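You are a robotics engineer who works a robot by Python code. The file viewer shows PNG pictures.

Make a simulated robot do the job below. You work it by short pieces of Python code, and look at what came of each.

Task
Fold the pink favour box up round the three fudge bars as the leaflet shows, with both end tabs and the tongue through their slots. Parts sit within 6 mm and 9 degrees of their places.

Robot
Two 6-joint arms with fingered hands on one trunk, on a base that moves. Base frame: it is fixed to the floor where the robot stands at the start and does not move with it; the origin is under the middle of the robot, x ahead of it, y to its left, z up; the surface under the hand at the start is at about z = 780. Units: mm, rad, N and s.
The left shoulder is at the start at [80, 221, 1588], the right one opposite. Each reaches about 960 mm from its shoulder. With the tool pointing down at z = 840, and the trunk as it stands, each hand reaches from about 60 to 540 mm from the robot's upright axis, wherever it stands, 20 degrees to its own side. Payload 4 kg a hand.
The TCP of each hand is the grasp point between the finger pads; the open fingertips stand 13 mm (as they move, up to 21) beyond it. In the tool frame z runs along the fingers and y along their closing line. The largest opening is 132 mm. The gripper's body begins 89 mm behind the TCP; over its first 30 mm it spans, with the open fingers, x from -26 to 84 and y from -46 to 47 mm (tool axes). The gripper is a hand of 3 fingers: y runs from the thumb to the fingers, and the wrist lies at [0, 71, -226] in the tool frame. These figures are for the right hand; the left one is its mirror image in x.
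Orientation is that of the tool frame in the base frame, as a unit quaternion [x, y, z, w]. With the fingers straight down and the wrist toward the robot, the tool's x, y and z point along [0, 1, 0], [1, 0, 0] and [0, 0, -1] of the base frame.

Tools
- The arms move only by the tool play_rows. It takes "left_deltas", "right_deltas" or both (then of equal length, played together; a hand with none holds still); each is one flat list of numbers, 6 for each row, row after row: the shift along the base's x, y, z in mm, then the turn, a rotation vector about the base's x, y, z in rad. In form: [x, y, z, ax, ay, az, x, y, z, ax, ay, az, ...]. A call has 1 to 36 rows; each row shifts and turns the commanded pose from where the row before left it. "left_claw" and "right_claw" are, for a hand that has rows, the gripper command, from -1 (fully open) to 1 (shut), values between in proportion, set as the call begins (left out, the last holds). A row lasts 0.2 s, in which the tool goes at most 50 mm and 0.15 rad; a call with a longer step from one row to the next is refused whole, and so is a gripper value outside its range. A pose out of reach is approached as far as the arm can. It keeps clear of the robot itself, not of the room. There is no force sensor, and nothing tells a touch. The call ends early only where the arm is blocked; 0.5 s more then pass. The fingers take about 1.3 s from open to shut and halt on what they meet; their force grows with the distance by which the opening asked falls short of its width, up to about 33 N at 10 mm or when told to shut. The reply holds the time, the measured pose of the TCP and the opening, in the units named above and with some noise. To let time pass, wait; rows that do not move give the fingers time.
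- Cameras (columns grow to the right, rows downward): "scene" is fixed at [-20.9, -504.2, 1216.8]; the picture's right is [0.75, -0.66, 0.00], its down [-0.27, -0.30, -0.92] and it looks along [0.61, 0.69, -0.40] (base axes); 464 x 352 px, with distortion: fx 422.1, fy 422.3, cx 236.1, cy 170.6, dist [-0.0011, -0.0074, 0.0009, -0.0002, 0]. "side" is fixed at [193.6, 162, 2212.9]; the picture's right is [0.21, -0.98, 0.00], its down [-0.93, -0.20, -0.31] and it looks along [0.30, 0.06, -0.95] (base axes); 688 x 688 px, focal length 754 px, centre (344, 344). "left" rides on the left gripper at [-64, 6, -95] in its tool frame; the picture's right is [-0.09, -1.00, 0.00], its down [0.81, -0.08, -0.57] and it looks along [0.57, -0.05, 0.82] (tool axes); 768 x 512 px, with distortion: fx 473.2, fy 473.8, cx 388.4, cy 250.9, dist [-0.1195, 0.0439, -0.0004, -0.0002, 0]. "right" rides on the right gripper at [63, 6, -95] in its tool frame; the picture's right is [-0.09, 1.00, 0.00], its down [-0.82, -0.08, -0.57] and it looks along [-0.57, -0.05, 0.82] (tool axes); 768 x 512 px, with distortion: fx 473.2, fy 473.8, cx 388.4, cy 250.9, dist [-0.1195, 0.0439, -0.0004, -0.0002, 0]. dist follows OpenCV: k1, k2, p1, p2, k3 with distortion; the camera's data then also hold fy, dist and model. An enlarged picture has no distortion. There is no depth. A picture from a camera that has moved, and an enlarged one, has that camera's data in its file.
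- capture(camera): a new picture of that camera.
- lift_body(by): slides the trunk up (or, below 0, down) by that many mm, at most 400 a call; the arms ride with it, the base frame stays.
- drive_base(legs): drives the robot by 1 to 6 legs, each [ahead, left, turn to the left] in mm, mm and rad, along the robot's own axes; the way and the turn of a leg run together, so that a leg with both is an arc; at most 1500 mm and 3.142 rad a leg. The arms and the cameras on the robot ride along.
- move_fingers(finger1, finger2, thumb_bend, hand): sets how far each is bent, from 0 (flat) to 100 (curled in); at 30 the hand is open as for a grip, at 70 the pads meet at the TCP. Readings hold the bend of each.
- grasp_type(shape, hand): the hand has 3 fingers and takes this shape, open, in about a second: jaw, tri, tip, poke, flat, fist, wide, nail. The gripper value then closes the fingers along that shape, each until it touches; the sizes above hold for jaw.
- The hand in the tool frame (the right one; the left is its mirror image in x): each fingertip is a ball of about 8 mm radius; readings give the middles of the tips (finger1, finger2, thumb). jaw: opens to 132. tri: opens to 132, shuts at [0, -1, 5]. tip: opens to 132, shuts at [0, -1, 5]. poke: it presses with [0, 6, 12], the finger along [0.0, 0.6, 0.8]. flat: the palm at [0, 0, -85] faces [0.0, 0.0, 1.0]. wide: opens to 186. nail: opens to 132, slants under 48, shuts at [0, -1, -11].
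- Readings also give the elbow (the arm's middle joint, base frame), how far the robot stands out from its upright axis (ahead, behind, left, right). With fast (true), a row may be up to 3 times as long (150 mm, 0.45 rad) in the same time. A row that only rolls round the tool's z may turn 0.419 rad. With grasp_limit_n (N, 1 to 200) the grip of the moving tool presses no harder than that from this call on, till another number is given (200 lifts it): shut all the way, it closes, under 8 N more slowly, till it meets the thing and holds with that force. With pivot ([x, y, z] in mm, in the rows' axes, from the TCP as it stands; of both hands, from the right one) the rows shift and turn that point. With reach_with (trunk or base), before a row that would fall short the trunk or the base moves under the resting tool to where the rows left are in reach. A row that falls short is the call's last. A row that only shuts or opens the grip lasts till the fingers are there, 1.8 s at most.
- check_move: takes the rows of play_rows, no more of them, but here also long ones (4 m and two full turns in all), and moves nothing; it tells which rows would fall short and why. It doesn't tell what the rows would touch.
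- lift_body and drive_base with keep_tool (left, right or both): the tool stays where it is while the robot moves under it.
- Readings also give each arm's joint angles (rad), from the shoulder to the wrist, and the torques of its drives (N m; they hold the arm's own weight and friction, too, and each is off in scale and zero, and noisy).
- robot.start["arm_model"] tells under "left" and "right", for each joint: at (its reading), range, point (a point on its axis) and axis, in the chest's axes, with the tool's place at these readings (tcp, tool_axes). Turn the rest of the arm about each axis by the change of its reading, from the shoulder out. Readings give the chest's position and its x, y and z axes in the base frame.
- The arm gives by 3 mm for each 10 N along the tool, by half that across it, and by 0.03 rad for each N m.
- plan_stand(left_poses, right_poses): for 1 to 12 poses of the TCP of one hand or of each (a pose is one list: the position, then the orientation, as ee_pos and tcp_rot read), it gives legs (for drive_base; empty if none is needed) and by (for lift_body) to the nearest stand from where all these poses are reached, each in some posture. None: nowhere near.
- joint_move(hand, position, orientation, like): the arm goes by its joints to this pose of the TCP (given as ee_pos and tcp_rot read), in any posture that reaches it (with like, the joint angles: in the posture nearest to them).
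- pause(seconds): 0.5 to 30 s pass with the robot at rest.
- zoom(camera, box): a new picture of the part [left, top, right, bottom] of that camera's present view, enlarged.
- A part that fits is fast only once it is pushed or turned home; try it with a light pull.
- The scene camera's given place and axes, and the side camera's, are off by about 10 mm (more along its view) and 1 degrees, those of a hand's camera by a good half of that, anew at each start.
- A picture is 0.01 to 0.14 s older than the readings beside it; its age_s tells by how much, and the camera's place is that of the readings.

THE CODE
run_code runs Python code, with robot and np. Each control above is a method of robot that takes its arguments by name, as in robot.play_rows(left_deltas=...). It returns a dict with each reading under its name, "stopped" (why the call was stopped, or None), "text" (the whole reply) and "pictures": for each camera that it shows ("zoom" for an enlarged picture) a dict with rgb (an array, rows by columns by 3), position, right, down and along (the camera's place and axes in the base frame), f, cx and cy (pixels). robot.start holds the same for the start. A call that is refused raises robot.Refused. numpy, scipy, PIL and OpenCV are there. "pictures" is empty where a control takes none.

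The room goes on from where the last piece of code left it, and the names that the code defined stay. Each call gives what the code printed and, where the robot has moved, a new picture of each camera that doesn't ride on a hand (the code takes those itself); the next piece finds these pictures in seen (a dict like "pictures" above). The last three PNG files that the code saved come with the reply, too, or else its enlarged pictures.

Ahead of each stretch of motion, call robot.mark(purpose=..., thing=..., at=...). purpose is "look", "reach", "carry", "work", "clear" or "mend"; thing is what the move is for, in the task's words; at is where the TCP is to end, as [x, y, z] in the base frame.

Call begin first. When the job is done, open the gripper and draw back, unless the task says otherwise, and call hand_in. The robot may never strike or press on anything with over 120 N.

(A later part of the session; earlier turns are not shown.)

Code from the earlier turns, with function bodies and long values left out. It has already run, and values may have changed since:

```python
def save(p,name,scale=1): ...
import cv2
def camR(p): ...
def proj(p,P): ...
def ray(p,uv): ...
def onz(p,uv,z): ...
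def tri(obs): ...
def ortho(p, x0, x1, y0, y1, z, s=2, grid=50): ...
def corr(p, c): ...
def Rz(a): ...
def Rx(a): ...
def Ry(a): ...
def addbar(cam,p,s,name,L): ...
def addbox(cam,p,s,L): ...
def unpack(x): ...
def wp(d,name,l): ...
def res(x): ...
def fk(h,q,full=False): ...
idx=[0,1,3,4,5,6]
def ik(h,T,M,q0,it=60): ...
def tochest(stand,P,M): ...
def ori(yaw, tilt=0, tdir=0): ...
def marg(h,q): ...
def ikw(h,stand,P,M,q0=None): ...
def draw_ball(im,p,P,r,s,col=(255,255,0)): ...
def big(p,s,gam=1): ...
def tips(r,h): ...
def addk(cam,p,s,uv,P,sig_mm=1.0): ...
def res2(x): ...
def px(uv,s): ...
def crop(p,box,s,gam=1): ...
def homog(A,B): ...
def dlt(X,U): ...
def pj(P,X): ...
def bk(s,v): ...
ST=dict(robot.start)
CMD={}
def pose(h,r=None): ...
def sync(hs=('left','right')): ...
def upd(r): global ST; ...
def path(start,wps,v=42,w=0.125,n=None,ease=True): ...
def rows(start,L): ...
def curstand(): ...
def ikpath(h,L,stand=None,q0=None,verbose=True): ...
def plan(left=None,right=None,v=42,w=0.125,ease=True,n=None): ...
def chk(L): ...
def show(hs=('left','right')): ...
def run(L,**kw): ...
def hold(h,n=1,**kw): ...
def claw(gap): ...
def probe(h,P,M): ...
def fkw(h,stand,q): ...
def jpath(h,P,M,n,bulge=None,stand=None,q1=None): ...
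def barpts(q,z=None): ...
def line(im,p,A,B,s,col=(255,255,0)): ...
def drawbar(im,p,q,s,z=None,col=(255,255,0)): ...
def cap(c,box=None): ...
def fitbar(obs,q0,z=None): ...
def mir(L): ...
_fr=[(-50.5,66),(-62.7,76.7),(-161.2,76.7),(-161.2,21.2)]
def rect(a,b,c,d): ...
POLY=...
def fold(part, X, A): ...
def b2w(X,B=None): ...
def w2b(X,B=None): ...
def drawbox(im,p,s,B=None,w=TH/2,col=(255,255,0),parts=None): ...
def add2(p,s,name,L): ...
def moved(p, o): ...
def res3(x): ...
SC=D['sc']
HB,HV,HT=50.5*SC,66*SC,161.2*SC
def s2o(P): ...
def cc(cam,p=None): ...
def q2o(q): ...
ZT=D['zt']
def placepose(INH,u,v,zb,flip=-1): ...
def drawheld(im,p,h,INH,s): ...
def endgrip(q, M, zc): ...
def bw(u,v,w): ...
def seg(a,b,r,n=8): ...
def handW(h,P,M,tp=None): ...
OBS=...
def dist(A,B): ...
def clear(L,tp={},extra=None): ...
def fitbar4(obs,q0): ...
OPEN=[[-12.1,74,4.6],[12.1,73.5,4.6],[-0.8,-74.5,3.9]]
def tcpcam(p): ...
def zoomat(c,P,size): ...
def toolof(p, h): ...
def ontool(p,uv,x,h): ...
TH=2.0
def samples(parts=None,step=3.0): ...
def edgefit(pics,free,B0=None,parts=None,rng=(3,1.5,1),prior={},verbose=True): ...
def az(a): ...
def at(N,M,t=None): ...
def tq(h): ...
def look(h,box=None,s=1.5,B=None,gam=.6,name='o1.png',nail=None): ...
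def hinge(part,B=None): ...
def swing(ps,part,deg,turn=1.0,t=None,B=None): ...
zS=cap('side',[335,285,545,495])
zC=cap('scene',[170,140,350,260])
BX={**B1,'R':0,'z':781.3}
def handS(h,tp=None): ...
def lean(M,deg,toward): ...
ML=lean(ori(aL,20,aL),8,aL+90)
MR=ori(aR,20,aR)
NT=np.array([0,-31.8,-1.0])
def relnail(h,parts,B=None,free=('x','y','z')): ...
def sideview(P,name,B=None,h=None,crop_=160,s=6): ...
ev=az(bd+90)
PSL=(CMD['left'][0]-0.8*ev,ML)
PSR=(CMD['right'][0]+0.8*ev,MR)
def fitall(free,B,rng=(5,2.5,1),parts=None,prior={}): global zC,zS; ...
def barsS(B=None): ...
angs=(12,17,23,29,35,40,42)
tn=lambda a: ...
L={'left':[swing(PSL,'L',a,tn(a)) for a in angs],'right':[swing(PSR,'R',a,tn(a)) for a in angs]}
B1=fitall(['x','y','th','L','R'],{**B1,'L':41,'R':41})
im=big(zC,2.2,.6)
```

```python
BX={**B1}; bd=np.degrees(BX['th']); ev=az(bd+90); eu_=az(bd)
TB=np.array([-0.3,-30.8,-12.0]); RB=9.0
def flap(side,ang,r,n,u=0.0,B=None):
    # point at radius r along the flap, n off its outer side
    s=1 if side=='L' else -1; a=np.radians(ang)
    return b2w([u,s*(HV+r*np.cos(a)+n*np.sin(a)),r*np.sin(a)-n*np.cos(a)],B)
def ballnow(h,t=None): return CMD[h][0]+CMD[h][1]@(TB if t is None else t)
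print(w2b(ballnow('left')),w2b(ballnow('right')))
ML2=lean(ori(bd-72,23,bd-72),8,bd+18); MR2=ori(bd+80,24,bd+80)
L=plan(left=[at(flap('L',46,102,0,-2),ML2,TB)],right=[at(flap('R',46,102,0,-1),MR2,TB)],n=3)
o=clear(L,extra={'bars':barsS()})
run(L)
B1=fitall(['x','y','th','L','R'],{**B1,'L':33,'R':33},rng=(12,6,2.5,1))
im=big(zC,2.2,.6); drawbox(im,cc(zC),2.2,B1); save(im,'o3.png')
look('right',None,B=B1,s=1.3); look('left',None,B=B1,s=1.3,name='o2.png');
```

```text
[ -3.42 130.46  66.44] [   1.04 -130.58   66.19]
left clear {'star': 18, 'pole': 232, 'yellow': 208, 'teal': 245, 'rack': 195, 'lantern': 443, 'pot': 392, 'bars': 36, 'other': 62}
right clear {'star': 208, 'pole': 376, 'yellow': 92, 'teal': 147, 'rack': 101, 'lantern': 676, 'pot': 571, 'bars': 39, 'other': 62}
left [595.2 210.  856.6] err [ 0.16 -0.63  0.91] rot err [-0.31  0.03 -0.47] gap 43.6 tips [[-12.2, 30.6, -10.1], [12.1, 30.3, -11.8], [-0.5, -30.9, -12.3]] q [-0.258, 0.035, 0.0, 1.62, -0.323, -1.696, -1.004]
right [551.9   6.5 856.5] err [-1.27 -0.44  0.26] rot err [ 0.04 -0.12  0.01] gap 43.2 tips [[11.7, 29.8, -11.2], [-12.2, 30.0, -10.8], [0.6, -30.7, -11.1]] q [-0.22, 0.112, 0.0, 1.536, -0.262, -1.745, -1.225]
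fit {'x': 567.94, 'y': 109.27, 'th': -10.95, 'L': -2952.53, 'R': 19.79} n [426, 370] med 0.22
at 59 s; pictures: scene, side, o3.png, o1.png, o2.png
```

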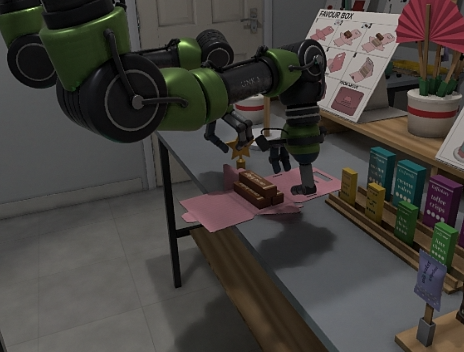

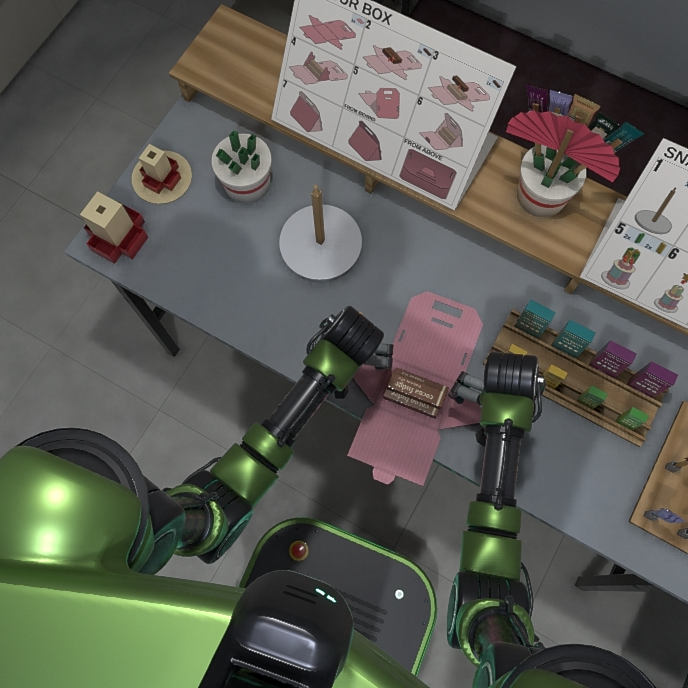

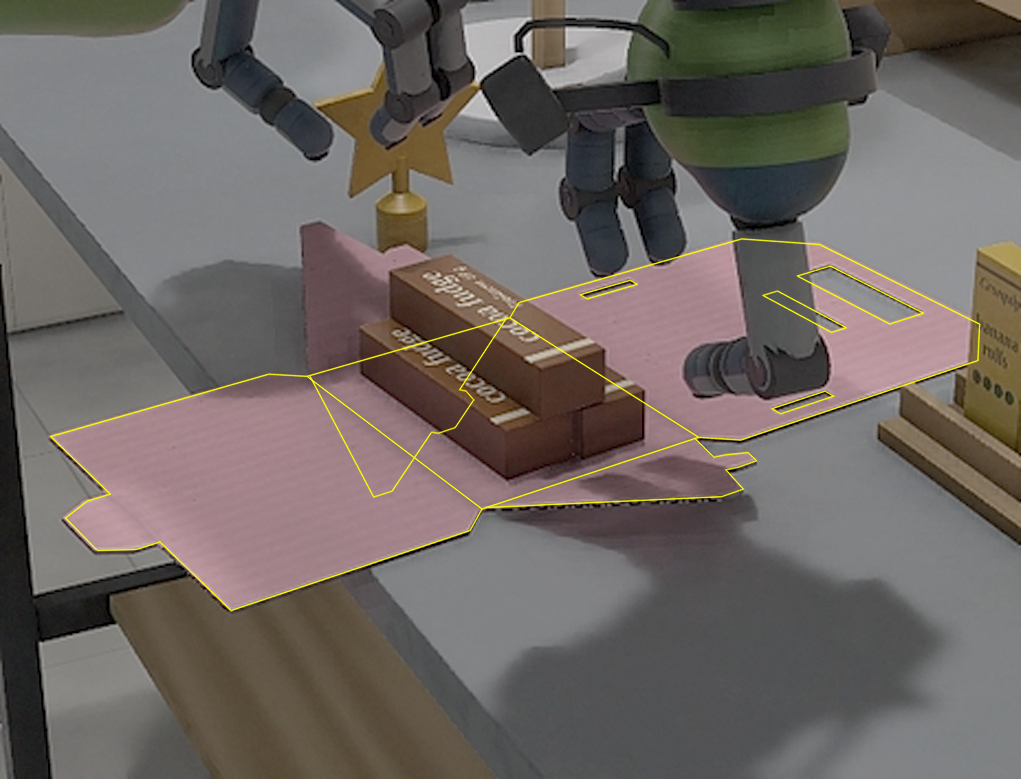

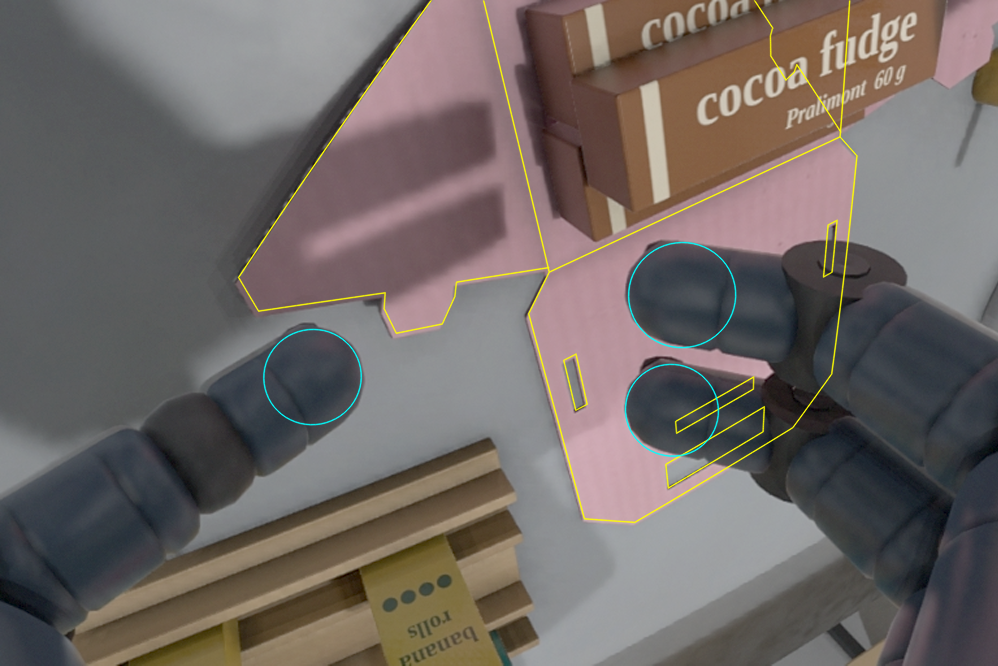

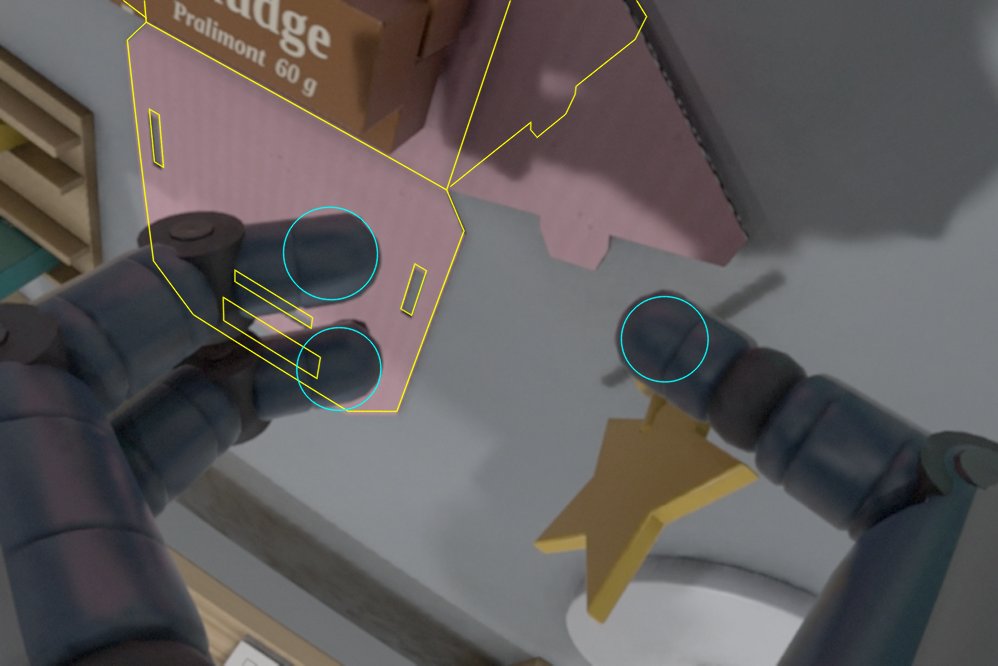

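```python
B1=edgefit([zS,zC],['x','y','th','L','R'],{**B1,'L':19.5,'R':19.8},rng=(3,1.5,1)); BX=dict(B1); bd=np.degrees(BX['th']); ev=az(bd+90); eu_=az(bd)
def oL(yw,t,ln): a=bd-90+yw; return lean(ori(a,t,a),ln,a+90)
def oR(yw,t,ln): a=bd+90-yw; return lean(ori(a,t,a),ln,a-90)
def side_path(side):
    o=oL if side=='L' else oR; s=1 if side=='L' else -1; yw=32 if side=='L' else 25; ln=6 if side=='L' else 0
    W=[at(bw(-9,s*161,50),o(yw-5,29,ln),TB),at(bw(-11,s*163,26),o(yw,33,ln),TB),at(bw(-5,s*152,17),o(yw,35,ln),TB),at(flap(side,22,76,9.7,-1),o(yw,35,ln),TB)]
    return W,[at(flap(side,a,72,9.7),o(yw,35+max(0,a-30)*.15,ln),TB) for a in(30,40,51,62,73,84,94,100,103)]
(WL,AL),(WR,AR)=side_path('L'),side_path('R')
L=plan(left=WL,right=WR,v=16,w=.08); L={'left':L['left']+AL,'right':L['right']+AR}
chk(L); o=clear(L,extra={'bars':barsS()})
print([round(dist(handW('left',*a),handW('right',*b))) for a,b in zip(L['left'],L['right'])])
print([round(dist(handW('left',*a),OBS['star'])) for a in L['left']])
for h in L: print([round((lambda S:(S[:,2]-S[:,3]).min()-ZT)(handW(h,*a))) for a in L[h]])
print(np.array([w2b(P+M@TB) for P,M in L['left']]))
```

```text
fit {'x': 567.85, 'y': 109.3, 'th': -10.93, 'L': 17.95, 'R': 19.81} n [439, 424] med 0.23
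left n 16 ik err 0.0 q min [-0.28 -0.06  1.5  -0.3  -1.68 -0.99] max [-0.11  0.01  1.67 -0.01 -1.46 -0.73]
right n 16 ik err 0.0 q min [-0.24  0.02  1.42 -0.24 -1.73 -1.2 ] max [-0.09  0.1   1.59  0.08 -1.52 -0.9 ]
every row is in reach
left fingertips at the last pose, as now bent (base frame): [[579.0, 119.0, 895.0], [601.0, 128.0, 898.0], [579.0, 166.0, 854.0]]
right fingertips at the last pose, as now bent (base frame): [[572.0, 94.0, 896.0], [591.0, 80.0, 896.0], [556.0, 52.0, 853.0]]
left clear {'star': 16, 'pole': 216, 'yellow': 171, 'teal': 210, 'rack': 167, 'lantern': 415, 'pot': 371, 'bars': 21, 'other': -1}
right clear {'star': 167, 'pole': 345, 'yellow': 74, 'teal': 136, 'rack': 70, 'lantern': 633, 'pot': 530, 'bars': 20, 'other': -1}
[131, 158, 174, 184, 176, 153, 141, 128, 119, 104, 86, 65, 42, 20, 6, -1]
[16, 19, 26, 26, 27, 24, 24, 29, 30, 27, 29, 35, 44, 53, 59, 62]
[61, 51, 39, 21, 9, 9, 11, 19, 31, 42, 51, 58, 62, 63, 62, 62]
[61, 52, 40, 23, 9, 8, 10, 19, 30, 41, 50, 57, 61, 63, 62, 62]
[[ -4.72 144.36  69.11]
 [ -7.33 156.09  58.98]
 [ -9.26 161.47  46.64]
 [-10.76 163.11  29.48]
 [ -7.04 156.4   17.52]
 [ -2.57 144.94  16.88]
 [ -1.   139.17  19.48]
 [ -0.   132.28  27.6 ]
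 [  0.   126.46  38.85]
 [  0.   117.92  49.85]
 [  0.   107.44  59.02]
 [ -0.    95.4   66.02]
 [  0.    82.25  70.59]
 [  0.    69.73  72.5 ]
 [  0.    62.12  72.59]
 [ -0.    58.33  72.34]]
at 59 s; pictures: scene, side
```

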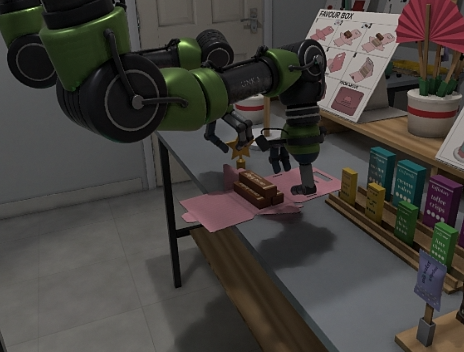

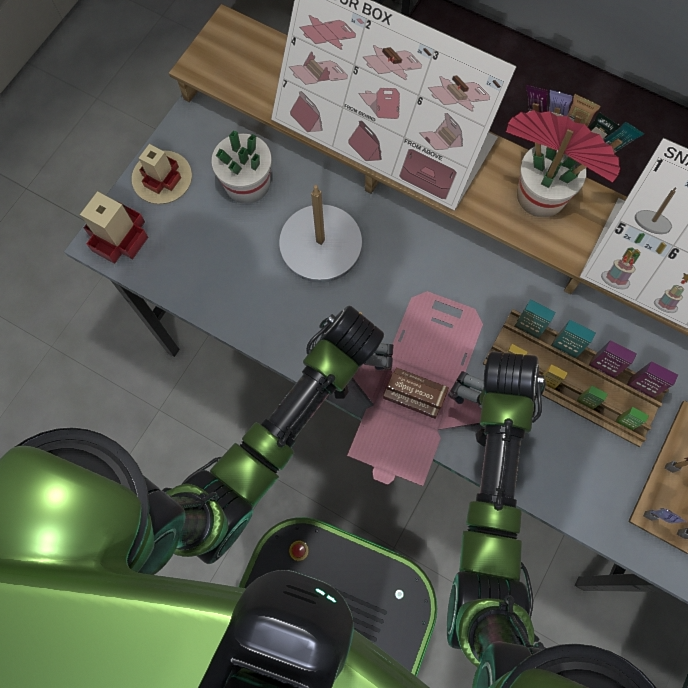

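```python
def side_path(side):
    o=oL if side=='L' else oR; s=1 if side=='L' else -1; yw=32 if side=='L' else 28; ln=6 if side=='L' else 0
    W=[at(bw(-9,s*161,50),o(yw-5,29,ln),TB),at(bw(-11,s*164,26),o(yw,33,ln),TB),at(bw(-6,s*155,15.3),o(yw,35,ln),TB),at(flap(side,20,76,9.7,-1),o(yw,35,ln),TB)]
    return W,[at(flap(side,a,72,9.7),o(yw,35+max(0,a-30)*.25,ln),TB) for a in(28,39,50,62,73,84,93,99,101.5)]
(WL,AL),(WR,AR)=side_path('L'),side_path('R')
L=plan(left=WL,right=WR,v=16,w=.08); L={'left':L['left']+AL,'right':L['right']+AR}
o=clear(L,extra={'bars':barsS()})
r=robot.check_move(**{h+'_deltas':rows(CMD[h],L[h]) for h in L}); print(r['text'][:60])
if min(o.values())>10 and 'short' not in r['text']:
    robot.mark(purpose='work',thing='both end flaps of the box',at=[float(x) for x in L['right'][-1][0]])
    run(L); print(tq('left'),tq('right'))
    B1=fitall(['x','y','th'],{**B1,'L':101,'R':101},parts=['front','back','tongue'])
    im=big(zC,2.2,.6); drawbox(im,cc(zC),2.2,B1); save(im,'o3.png')
    pR=look('right',None,B=B1,s=1.3); pL=look('left',None,B=B1,s=1.3,name='o2.png')
```

```text
left clear {'star': 16, 'pole': 216, 'yellow': 179, 'teal': 219, 'rack': 176, 'lantern': 414, 'pot': 370, 'bars': 22, 'other': 18}
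right clear {'star': 176, 'pole': 355, 'yellow': 71, 'teal': 134, 'rack': 67, 'lantern': 641, 'pot': 540, 'bars': 20, 'other': 18}
every row is in reach
left fingertips at the last pose, as n
left [587.7 141.4 871.4] err [-0.29 -0.22  0.36] rot err [ 0.12 -0.18  0.02] gap 44.6 tips [[-12.2, 30.6, -10.1], [12.1, 30.3, -11.8], [-0.5, -30.9, -12.3]] q [-0.227, -0.098, 0.0, 1.688, 0.082, -1.354, -0.799]
right [574.   72.  870.9] err [ 0.11 -0.26 -0.2 ] rot err [-0.17  0.02 -0.13] gap 43.9 tips [[11.7, 29.8, -11.2], [-12.2, 30.0, -10.8], [0.6, -30.7, -11.1]] q [-0.185, -0.033, 0.0, 1.623, 0.173, -1.45, -0.909]
[-1.2   6.71  7.72  0.76  0.29 -0.06] [-0.26  6.51  6.55  0.71  0.6   0.06]
fit {'x': 567.58, 'y': 109.41, 'th': -10.75} n [381, 332] med 0.22
at 63 s; pictures: scene, side, o3.png, o1.png, o2.png
```

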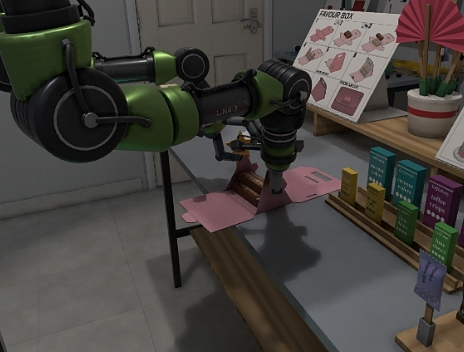

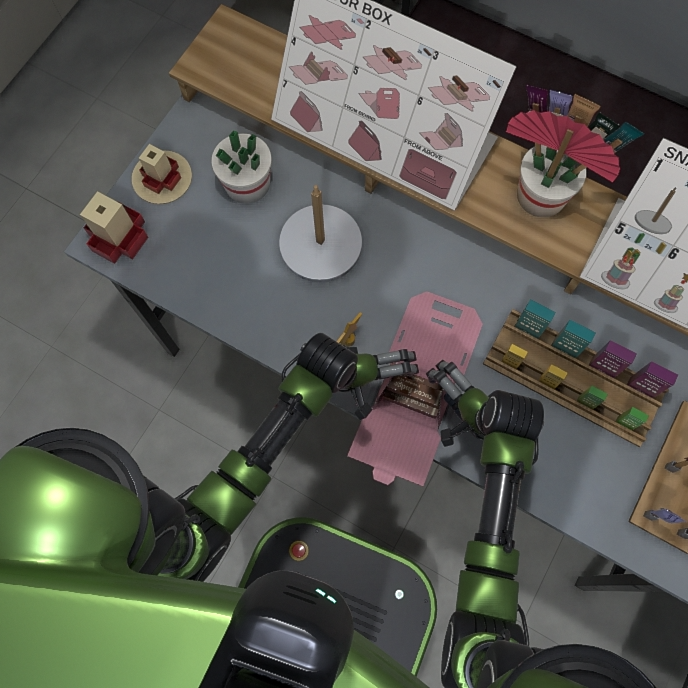

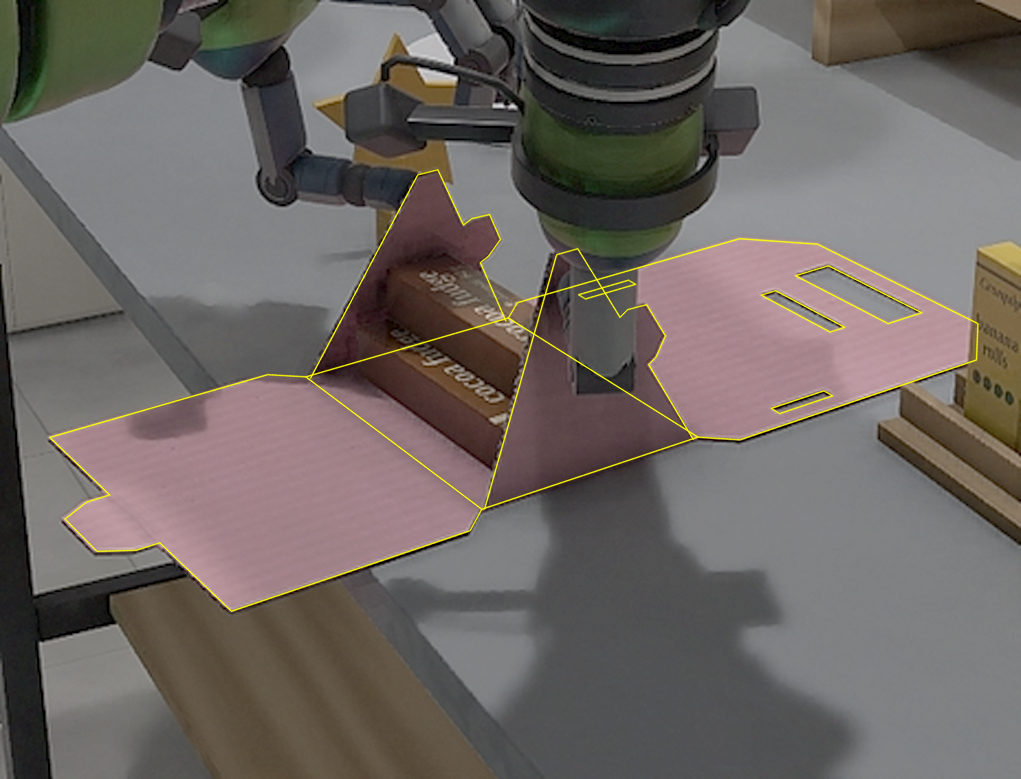

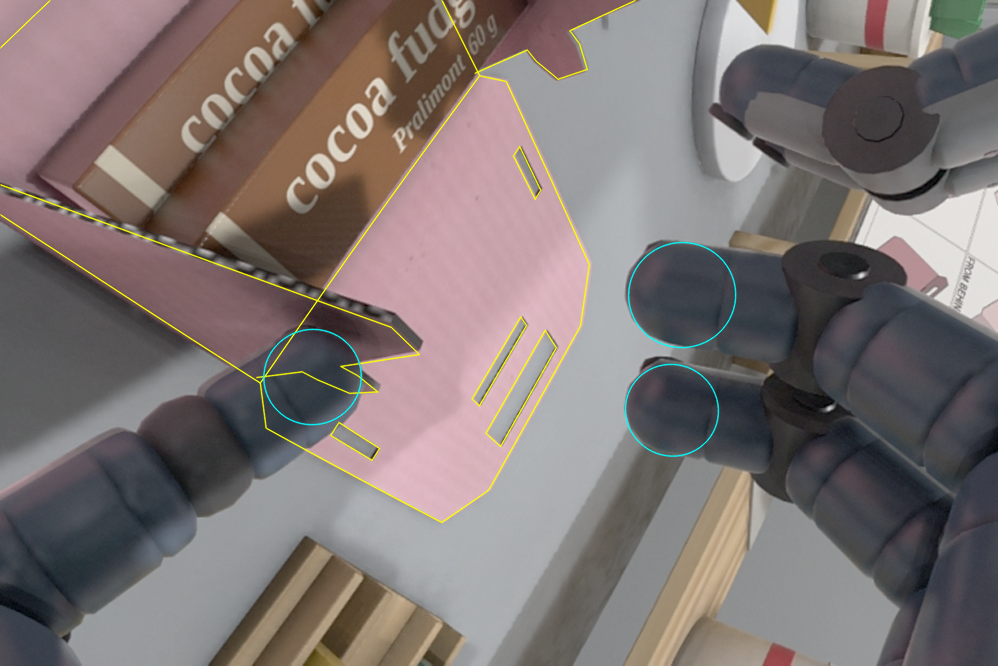

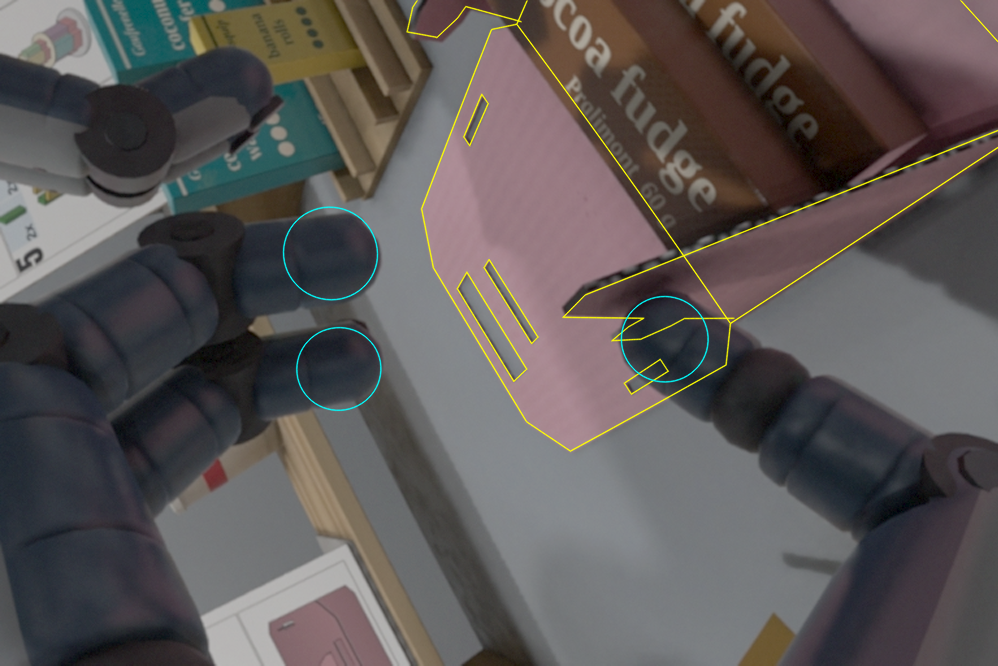

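```python
BX=dict(B1); bd=np.degrees(BX['th']); ev=az(bd+90); eu_=az(bd)
def drawbox(im,p,s,B=None,w=None,col=(255,255,0),parts=None):
    B=B or BX
    for part,Ls in POLY.items():
        if parts and part not in parts: continue
        c0_=np.r_[np.array(Ls[0][0])*SC,0]; X0=b2w(fold(part,c0_,B),B); n=b2w(fold(part,c0_+[0,0,1],B),B)-X0
        ww=np.sign((p['position']-X0)@n)*TH/2 if w is None else w
        for Lp in Ls:
            W=b2w(fold(part,np.c_[np.array(Lp)*SC,np.full(len(Lp),ww)],B),B)
            for i in range(len(W)-1): line(im,p,W[i],W[i+1],s,col)
print(edgefit([zC],['L','R'],B1,parts=['L','R'],rng=(3,1.5))['L'])
zq=cap('right',[0,0,500,333]); Bq=edgefit([cap('right'),zq],['x','y','z'],B1,parts=['back']); edgefit([zq],['L','R'],Bq,parts=['L','R'],rng=(3,1.5))
ML3=CMD['left'][1]; MR3=CMD['right'][1]
run({'left':[at(flap('L',a,72,9.7),ML3,TB) for a in(98,90,81,75)]})
B1=fitall(['x','y','th','L','R'],{**B1,'L':82,'R':102},rng=(8,4,2,1),prior={'L':(82,10),'R':(102,5)})
im=big(zC,2.2,.6); drawbox(im,cc(zC),2.2,B1); save(im,'o3.png')
pL=look('left',None,B=B1,s=1.3,name='o2.png')
```

```text
fit {'L': 101.05, 'R': 101.0} n [48] med 0.31
101.04996098932607
fit {'x': 566.48, 'y': 109.66, 'z': 782.55} n [251, 177] med 0.17
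fit {'L': 103.2, 'R': 102.18} n [60] med 0.16
left [593.7 172.5 866.3] err [ 0.05 -1.54  0.71] rot err [ 0.04 -0.04  0.09] gap 44.5 tips [[-12.2, 30.6, -10.1], [12.1, 30.3, -11.8], [-0.5, -30.9, -12.3]] q [-0.136, -0.112, 0.0, 1.684, 0.105, -1.347, -0.894]
fit {'x': 567.52, 'y': 109.45, 'th': -10.74, 'L': 75.62, 'R': 104.0} n [443, 385] med 0.22
at 64 s; pictures: scene, side, o3.png, o2.png
```

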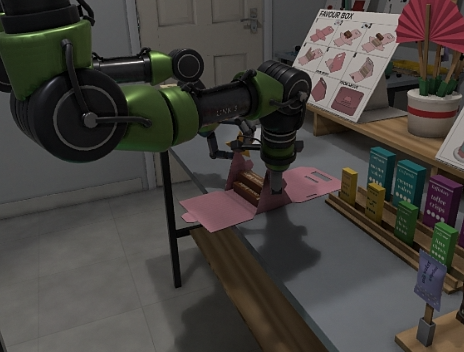

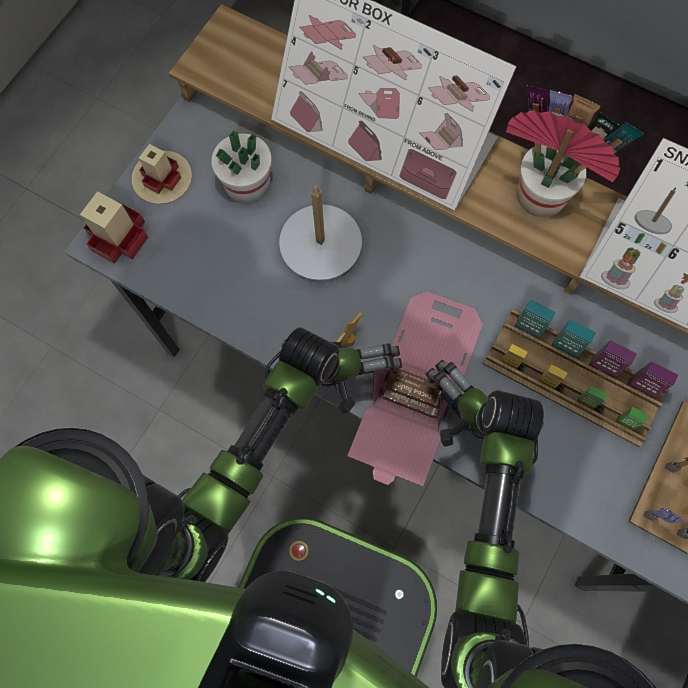

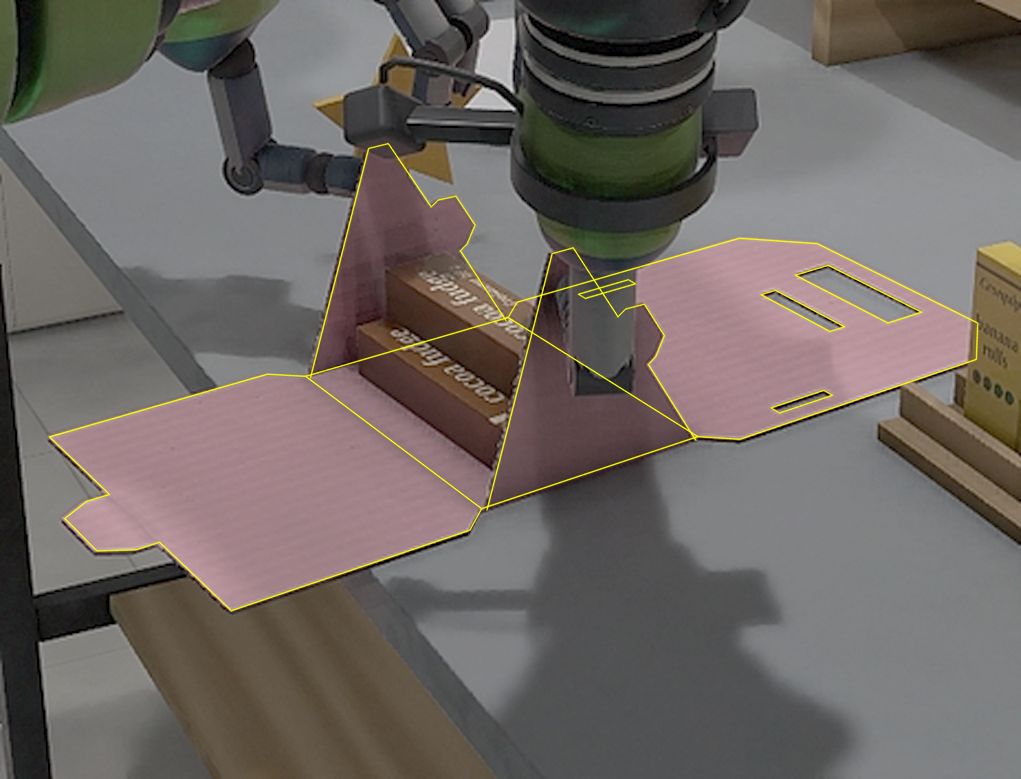

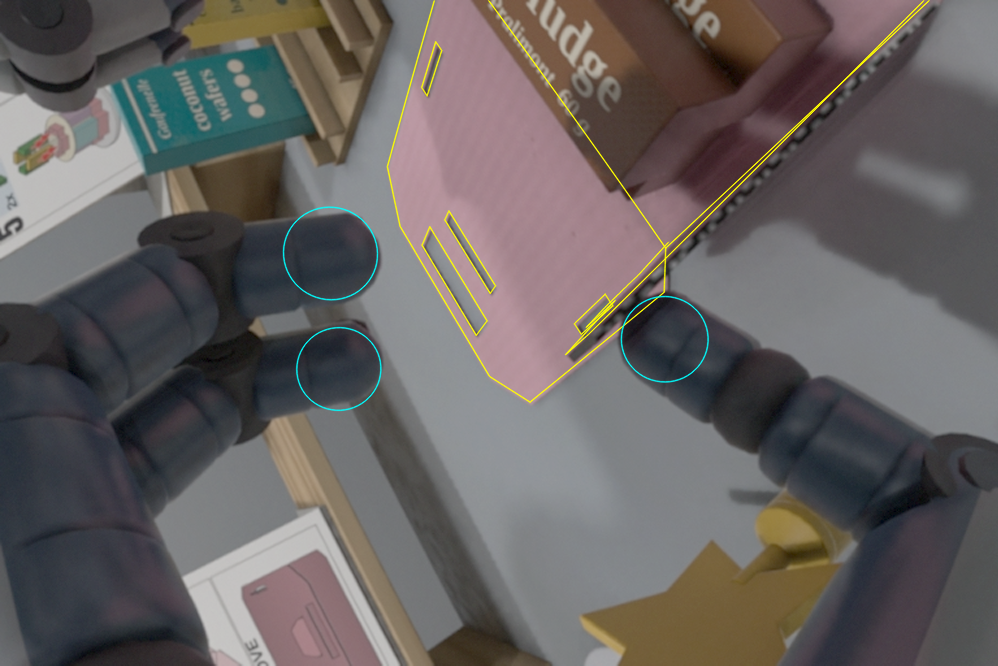

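```python
ML3=oL(32,46,6)
L={'left':[at(flap('L',a,72,9.7),oL(32,t,6),TB) for a,t in((71,51.5),(64,49),(57,47),(53,46))]}
o=clear(L)
run(L)
for a0 in (55,63,71):
    B2=edgefit([cap('scene',[200,140,280,200])],['L'],{**B1,'L':a0},parts=['L'],rng=(6,3,1.5),prior={'L':(a0,20)})
zC=cap('scene',[170,125,350,262]); im=big(zC,2.2,.6); drawbox(im,cc(zC),2.2,B2); save(im,'o3.png')
pL=look('left',None,B=B2,s=1.3,name='o2.png')
```

```text
left clear {'star': 30, 'pole': 234, 'yellow': 208, 'teal': 245, 'rack': 196, 'lantern': 443, 'pot': 390, 'other': 54}
left [599.5 193.9 848.3] err [ 0.44 -1.22  1.56] rot err [-0.16  0.05 -0.22] gap 44.5 tips [[-12.2, 30.6, -10.1], [12.1, 30.3, -11.8], [-0.5, -30.9, -12.3]] q [-0.124, -0.075, 0.0, 1.637, 0.017, -1.414, -0.89]
fit {'L': 64.38} n [45] med 0.22
fit {'L': 64.37} n [45] med 0.22
fit {'L': 64.36} n [44] med 0.22
at 65 s; pictures: scene, side, o3.png, o2.png
```

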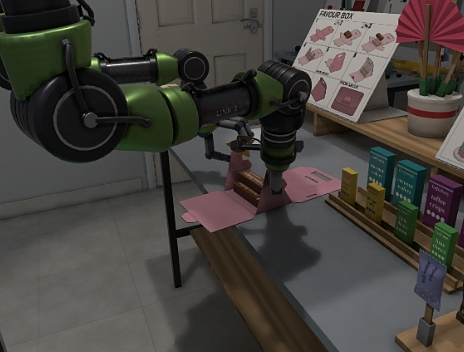

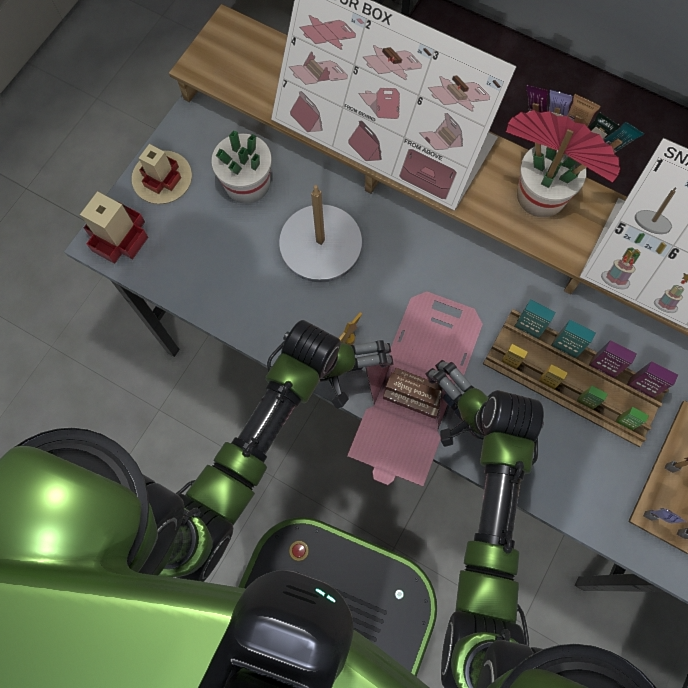

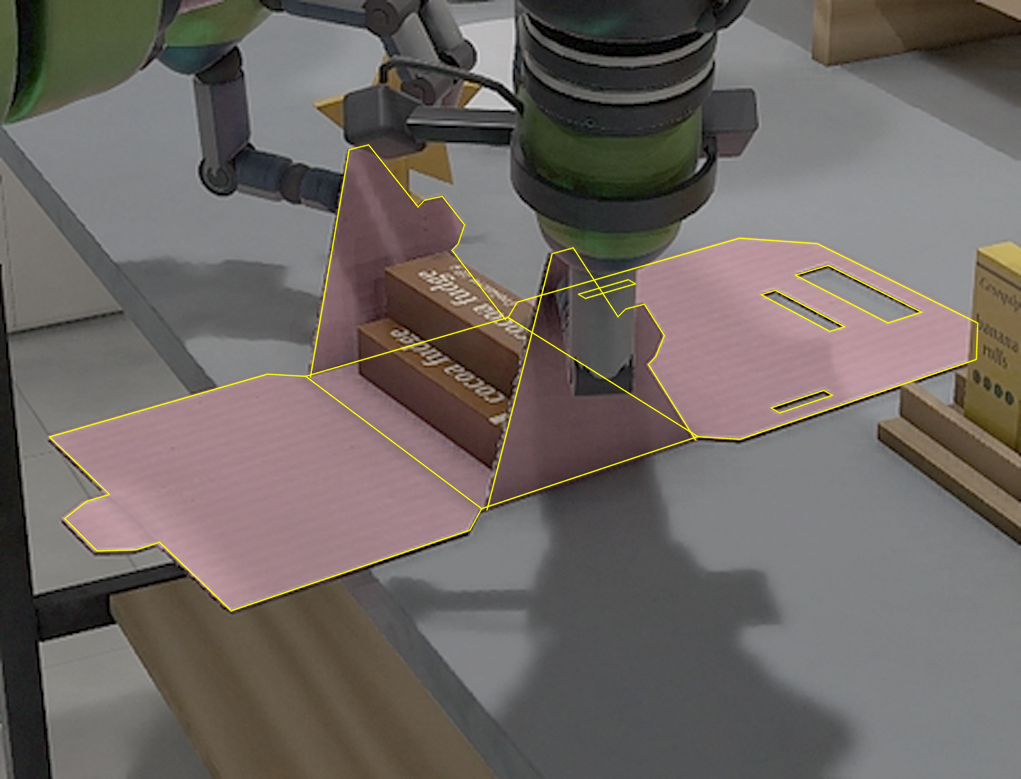

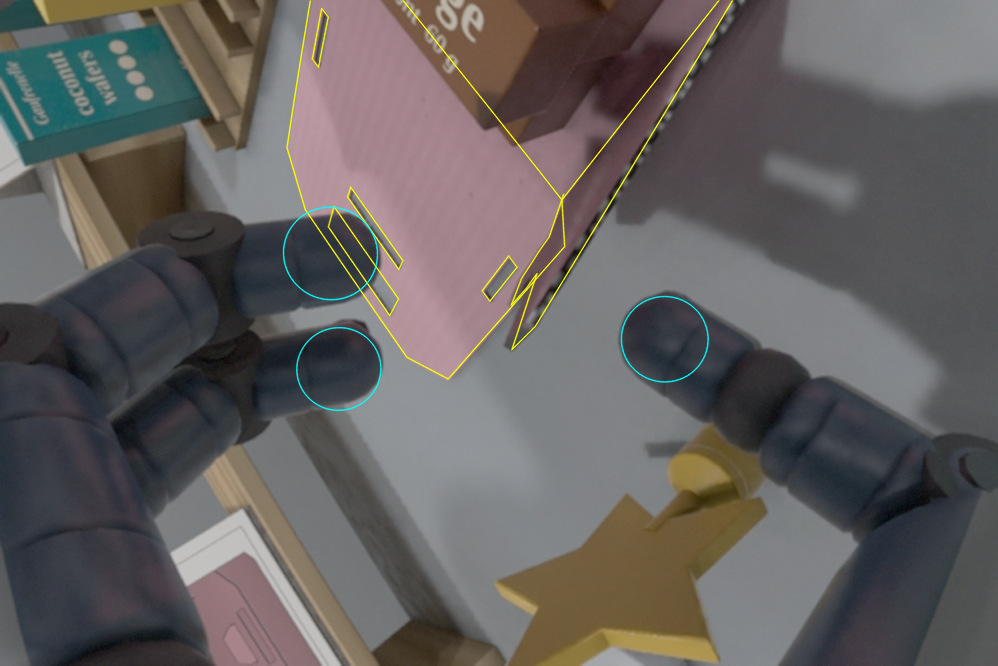

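```python
BX={**B1,'L':64.4,'R':103}; bd=np.degrees(BX['th']); ev=az(bd+90); eu_=az(bd)
def armS(h,q,stand):
    T,M,P,A=fk(h,q,True); x,y,th,z=stand; W=(P+[7,0,z])@Rz(th).T+[x,y,0]
    mid=W[4]+(W[5]-W[4])*.15
    return np.array(seg(W[1],W[3],62,8)+[(*W[3],85)]+seg(W[3],mid,58,4)+seg(mid,W[5],42,6)+[(*W[5],68)])
def hold_pose(u,w,t,v=0,tz=4.5): M=lean(ori(bd+90),t,bd); return at(bw(u,v,w),M,np.array([0,-.3,tz]))
def backpt(ang,r,n,v=0,B=None):
    a=np.radians(ang); return b2w([HB+r*np.cos(a)+n*np.sin(a),v,r*np.sin(a)-n*np.cos(a)],B)
def oB(t): return ori(bd+180,t,bd+180)
for zc in (1400,1370,1340):
    st=curstand()[:3]+(zc,); print('chest',zc)
    for t in(45,52,60):
        qr,e=ikw('right',st,*hold_pose(-16,45,t),np.array(ST['right_joint angles'])); print('  hold',t,qr[idx],round(e,1))
    qr,e=ikw('right',st,*hold_pose(-16,45,52),np.array(ST['right_joint angles']))
    SR=np.r_[armS('right',qr,st),handW('right',*hold_pose(-16,45,52),OPEN)]
    for nm,ps in [('scoop',at(bw(212,0,0),oB(15))),('40',at(backpt(40,160,0),oB(-5))),('under',at(backpt(15,153,10),oB(25),TB)),('under15',at(backpt(15,153,10),oB(15),TB)),('60',at(backpt(60,153,10),oB(10),TB)),('90',at(backpt(90,153,10),oB(10),TB)),('117',at(backpt(117,153,10),oB(10),TB))]:
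        q,e=ikw('left',st,*ps,np.array([-.3,.3,0,1,-.5,-.8,-2.3])); SL=np.r_[armS('left',q,st),handW('left',*ps)]
        print('  ',nm,q[idx],round(e,1),'arm-arm',round(dist(SL,SR)),{k:round(dist(SL,v)) for k,v in OBS.items() if k in('star','pole','teal')})
```

```text
chest 1400
  hold 45 [-0.91 -0.01  1.58 -0.99 -1.74 -0.47] 0.0
  hold 52 [-0.95 -0.03  1.55 -1.06 -1.7  -0.33] 0.0
  hold 60 [-0.99 -0.05  1.48 -1.15 -1.68 -0.16] 0.0
   scoop [-0.35  0.97  0.11 -0.23 -0.68 -2.63] 5.3 arm-arm 120 {'star': 114, 'pole': 188, 'teal': 84}
   40 [-0.43  0.36  1.43 -0.35 -1.08 -2.64] 0.0 arm-arm -24 {'star': 127, 'pole': 209, 'teal': 116}
   under [-0.34  0.82  0.52 -0.09 -1.09 -2.76] 15.7 arm-arm 69 {'star': 123, 'pole': 188, 'teal': 90}
   under15 [-0.36  0.73  0.64 -0.18 -0.97 -2.7 ] 0.0 arm-arm 40 {'star': 111, 'pole': 191, 'teal': 89}
   60 [-0.42  0.43  1.43 -0.21 -1.38 -2.72] 0.0 arm-arm -19 {'star': 138, 'pole': 214, 'teal': 121}
   90 [-0.48  0.27  1.75 -0.24 -1.55 -2.7 ] 0.0 arm-arm -19 {'star': 149, 'pole': 256, 'teal': 158}
   117 [-0.57  0.1   1.92 -0.28 -1.58 -2.63] 0.0 arm-arm -25 {'star': 158, 'pole': 306, 'teal': 199}
chest 1370
  hold 45 [-0.91 -0.02  1.68 -1.   -1.79 -0.54] 0.0
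  hold 52 [-0.95 -0.04  1.64 -1.07 -1.75 -0.41] 0.0
  hold 60 [-0.99 -0.06  1.59 -1.16 -1.72 -0.25] 0.0
   scoop [-0.35  0.8   0.55 -0.18 -0.94 -2.7 ] 0.0 arm-arm 33 {'star': 114, 'pole': 188, 'teal': 84}
   40 [-0.43  0.37  1.5  -0.34 -1.16 -2.67] 0.0 arm-arm -41 {'star': 127, 'pole': 209, 'teal': 116}
   under [-0.34  1.    0.21 -0.1  -0.97 -2.75] 1.2 arm-arm 106 {'star': 123, 'pole': 188, 'teal': 90}
   under15 [-0.36  0.69  0.8  -0.17 -1.09 -2.72] 0.0 arm-arm 1 {'star': 111, 'pole': 191, 'teal': 89}
   60 [-0.42  0.44  1.49 -0.21 -1.46 -2.74] 0.0 arm-arm -43 {'star': 138, 'pole': 214, 'teal': 121}
   90 [-0.48  0.3   1.8  -0.24 -1.63 -2.72] 0.0 arm-arm -37 {'star': 149, 'pole': 256, 'teal': 158}
   117 [-0.57  0.14  1.98 -0.28 -1.67 -2.65] 0.0 arm-arm -42 {'star': 158, 'pole': 306, 'teal': 199}
chest 1340
  hold 45 [-0.91 -0.01  1.76 -1.02 -1.83 -0.62] 0.0
  hold 52 [-0.95 -0.05  1.73 -1.09 -1.79 -0.49] 0.0
  hold 60 [-0.99 -0.07  1.68 -1.18 -1.75 -0.33] 0.0
   scoop [-0.35  0.75  0.73 -0.17 -1.08 -2.73] 0.0 arm-arm -9 {'star': 114, 'pole': 188, 'teal': 84}
   40 [-0.43  0.39  1.56 -0.33 -1.23 -2.7 ] 0.0 arm-arm -57 {'star': 127, 'pole': 209, 'teal': 116}
   under [-0.34  0.87  0.57 -0.09 -1.2  -2.77] 0.0 arm-arm 33 {'star': 123, 'pole': 188, 'teal': 90}
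   under15 [-0.36  0.68  0.92 -0.16 -1.19 -2.74] 0.0 arm-arm -30 {'star': 111, 'pole': 191, 'teal': 89}
   60 [-0.42  0.47  1.54 -0.21 -1.53 -2.76] 0.0 arm-arm -64 {'star': 138, 'pole': 214, 'teal': 121}
   90 [-0.48  0.33  1.84 -0.24 -1.7  -2.74] 0.0 arm-arm -54 {'star': 149, 'pole': 256, 'teal': 158}
   117 [-0.57  0.17  2.03 -0.28 -1.75 -2.68] 0.0 arm-arm -58 {'star': 158, 'pole': 306, 'teal': 199}
at 65 s; pictures: none, as the robot has not moved
```

```python
def armS(h,q,stand):
    T,M,P,A=fk(h,q,True); x,y,th,z=stand; W=(P+[7,0,z])@Rz(th).T+[x,y,0]
    mid=W[4]+(W[5]-W[4])*.15
    return np.array(seg(W[1],W[3],55,8)+[(*W[3],80)]+seg(W[3],mid,50,4)+seg(mid,W[5],35,6)+[(*W[5],64)])
def oB(t,ln=0): return lean(ori(bd+180,t,bd+180),ln,bd-90)
for zc in (1410,1395,1380):
    st=curstand()[:3]+(zc,); print('chest',zc)
    hp=hold_pose(-16,45,56)
    qr,e=ikw('right',st,*hp,np.array(ST['right_joint angles']))
    SR=np.r_[armS('right',qr,st),handW('right',*hp,OPEN)]; print('cam low',(hp[0]+hp[1]@[68,6,-103])[2]-ZT)
    for nm,ps in [('scoop',at(bw(213,38,0),oB(14,4))),('20',at(backpt(20,160,0,38),oB(14,4))),('40',at(backpt(40,160,0,38),oB(12,6))),('out',at(backpt(20,178,0,40),oB(15,10),TB)),('under',at(backpt(12,152,10,40),oB(20,12),TB)),('60',at(backpt(60,145,10,40),oB(15,22),TB)),('90',at(backpt(90,145,10,40),oB(15,25),TB)),('117',at(backpt(117,145,10,40),oB(15,25),TB))]:
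        q,e=ikw('left',st,*ps,np.array([-.3,.3,0,1,-.5,-.8,-2.3])); SL=np.r_[armS('left',q,st),handW('left',*ps)]
        print('  ',nm,q[idx],round(e,1),'arm-arm',round(dist(SL,SR)),{k:round(dist(SL,v)) for k,v in OBS.items() if k in('star','pole','teal')})
```

```text
chest 1410
cam low 48.41676727458366
   scoop [-0.27  0.77  0.47 -0.08 -0.79 -2.8 ] 0.0 arm-arm 89 {'star': 87, 'pole': 143, 'teal': 131}
   20 [-0.27  0.61  0.93 -0.07 -1.09 -2.82] 0.0 arm-arm 44 {'star': 89, 'pole': 146, 'teal': 144}
   40 [-0.28  0.48  1.28 -0.05 -1.27 -2.83] 0.0 arm-arm 20 {'star': 97, 'pole': 152, 'teal': 155}
   out [-0.22  0.67  0.81  0.07 -1.01 -2.89] 0.0 arm-arm 65 {'star': 91, 'pole': 133, 'teal': 151}
   under [-0.21  0.74  0.56  0.15 -0.92 -2.95] 0.0 arm-arm 88 {'star': 75, 'pole': 126, 'teal': 150}
   60 [-0.17  0.35  1.46  0.27 -1.31 -2.87] 0.0 arm-arm 23 {'star': 82, 'pole': 151, 'teal': 166}
   90 [-0.18  0.17  1.77  0.31 -1.42 -2.82] 0.0 arm-arm 35 {'star': 79, 'pole': 198, 'teal': 195}
   117 [-0.21 -0.01  1.95  0.29 -1.41 -2.79] 0.0 arm-arm 25 {'star': 94, 'pole': 248, 'teal': 228}
chest 1395
cam low 48.41676727458366
   scoop [-0.27  0.72  0.61 -0.08 -0.88 -2.81] 0.0 arm-arm 61 {'star': 87, 'pole': 143, 'teal': 131}
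   20 [-0.27  0.6   0.98 -0.07 -1.14 -2.83] 0.0 arm-arm 29 {'star': 89, 'pole': 146, 'teal': 144}
   40 [-0.28  0.48  1.32 -0.04 -1.31 -2.83] 0.0 arm-arm 8 {'star': 97, 'pole': 152, 'teal': 155}
   out [-0.22  0.66  0.87  0.06 -1.07 -2.89] 0.0 arm-arm 48 {'star': 91, 'pole': 133, 'teal': 151}
   under [-0.21  0.71  0.67  0.14 -0.99 -2.94] 0.0 arm-arm 65 {'star': 75, 'pole': 126, 'teal': 150}
   60 [-0.17  0.36  1.5   0.27 -1.35 -2.86] 0.0 arm-arm 13 {'star': 82, 'pole': 151, 'teal': 166}
   90 [-0.18  0.18  1.8   0.3  -1.46 -2.81] 0.0 arm-arm 27 {'star': 79, 'pole': 198, 'teal': 195}
   117 [-0.21  0.    1.98  0.29 -1.45 -2.78] 0.0 arm-arm 23 {'star': 94, 'pole': 248, 'teal': 228}
chest 1380
cam low 48.41676727458366
   scoop [-0.27  0.69  0.71 -0.07 -0.95 -2.82] 0.0 arm-arm 40 {'star': 87, 'pole': 143, 'teal': 131}
   20 [-0.27  0.6   1.03 -0.07 -1.18 -2.83] 0.0 arm-arm 16 {'star': 89, 'pole': 146, 'teal': 144}
   40 [-0.28  0.49  1.35 -0.04 -1.35 -2.83] 0.0 arm-arm -4 {'star': 97, 'pole': 152, 'teal': 155}
   out [-0.22  0.65  0.93  0.06 -1.12 -2.88] 0.0 arm-arm 34 {'star': 91, 'pole': 133, 'teal': 151}
   under [-0.21  0.69  0.75  0.14 -1.06 -2.93] 0.0 arm-arm 46 {'star': 75, 'pole': 126, 'teal': 150}
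   60 [-0.17  0.36  1.53  0.27 -1.39 -2.85] 0.0 arm-arm 4 {'star': 82, 'pole': 151, 'teal': 166}
   90 [-0.18  0.19  1.83  0.3  -1.5  -2.79] 0.0 arm-arm 21 {'star': 79, 'pole': 198, 'teal': 195}
   117 [-0.21  0.02  2.01  0.29 -1.5  -2.76] 0.0 arm-arm 17 {'star': 94, 'pole': 248, 'teal': 228}
at 65 s; pictures: none, as the robot has not moved
```

```python
def boxS(B,parts=('L','R','back','front','tongue'),step=6):
    S=[]
    for part in parts:
        Lp=np.array(POLY[part][0] if part!='front' else _fr+mir(_fr)[::-1])*SC
        lo,hi=Lp.min(0),Lp.max(0); G=np.array([(u,v) for u in np.arange(lo[0],hi[0]+1,step) for v in np.arange(lo[1],hi[1]+1,step) if cv2.pointPolygonTest(Lp.astype(np.float32),(float(u),float(v)),False)>=0])
        E=np.concatenate([np.linspace(a,b,max(2,int(np.linalg.norm(b-a)/3))) for a,b in zip(Lp[:-1],Lp[1:])]); G=np.r_[G,E]
        S.append(np.c_[b2w(fold(part,np.c_[G,np.zeros(len(G))],B),B),np.ones(len(G))])
    return np.concatenate(S)
def armclear(L,stand=None,tp={},q0={}):
    stand=stand or curstand(); n=len(next(iter(L.values()))); Q={}; PS={}
    for h in('left','right'):
        PS[h]=L.get(h,[CMD[h]]*n); Q[h]=ikpath(h,PS[h],stand,q0.get(h),verbose=False)
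    print('arm-arm',[round(dist(*[np.r_[armS(h,Q[h][i],stand),handW(h,*PS[h][i],tp.get(h))] for h in('left','right')])) for i in range(n)]); return Q
DZ=67
Ph,Mh=hold_pose(-62,50+DZ,56)
WR=[at(flap('R',85,72,9.7),MR3,TB),at(flap('R',68,72,10.5),MR3,TB),at(flap('R',62,74,13,-12),oR(35,52,0),TB),at(bw(-62,-108,85),oR(50,50,8),TB),(bw(-75,-45,118),lean(oR(25,22,0),40,bd)),(Ph,Mh)]
WL=[at(bw(-10,128,95),oL(25,42,6),TB),at(bw(15,115,150),oL(0,30,5),TB),at(bw(120,80,140),lean(ori(bd-135,18,bd-135),3,bd-45),TB),at(bw(219,38,8+DZ),oB(14,4))]
L=plan(left=WL,right=WR,v=36,w=.12); chk(L)
BXr={**BX,'R':66}
o=clear(L,extra={'bars':barsS(),'box':boxS(BXr)}); armclear(L)
for h in L: print([round(dist(handW(h,*a),boxS(BXr))) for a in L[h]])
```

```text
left n 20 ik err 0.0 q min [-0.28 -0.09  0.51 -0.31 -1.8  -2.81] max [-0.11  0.77  1.81 -0.   -0.83 -0.95]
right n 20 ik err 0.0 q min [-1.08 -0.37  1.58 -1.09 -1.79 -1.02] max [-0.08 -0.04  1.97  0.19 -1.36 -0.17]
every row is in reach
left fingertips at the last pose, as now bent (base frame): [[736.0, 129.0, 879.0], [732.0, 105.0, 881.0], [792.0, 105.0, 866.0]]
right fingertips at the last pose, as now bent (base frame): [[493.0, 154.0, 896.0], [506.0, 152.0, 916.0], [487.0, 93.0, 906.0]]
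left clear {'star': 29, 'pole': 142, 'yellow': 149, 'teal': 148, 'rack': 143, 'lantern': 445, 'pot': 331, 'bars': 65, 'box': 11, 'other': 87}
right clear {'star': 155, 'pole': 367, 'yellow': 95, 'teal': 152, 'rack': 103, 'lantern': 592, 'pot': 533, 'bars': 26, 'box': -10, 'other': 87}
arm-arm [87, 118, 127, 126, 120, 113, 108, 106, 108, 110, 116, 102, 85, 66, 52, 44, 46, 59, 83, 101]
[11, 25, 39, 51, 60, 63, 66, 71, 79, 89, 100, 103, 107, 107, 108, 108, 98, 89, 80, 76]
[-10, -2, 7, 10, 22, 38, 47, 54, 60, 65, 70, 74, 77, 81, 84, 87, 90, 94, 96, 97]
at 65 s; pictures: scene, side
```

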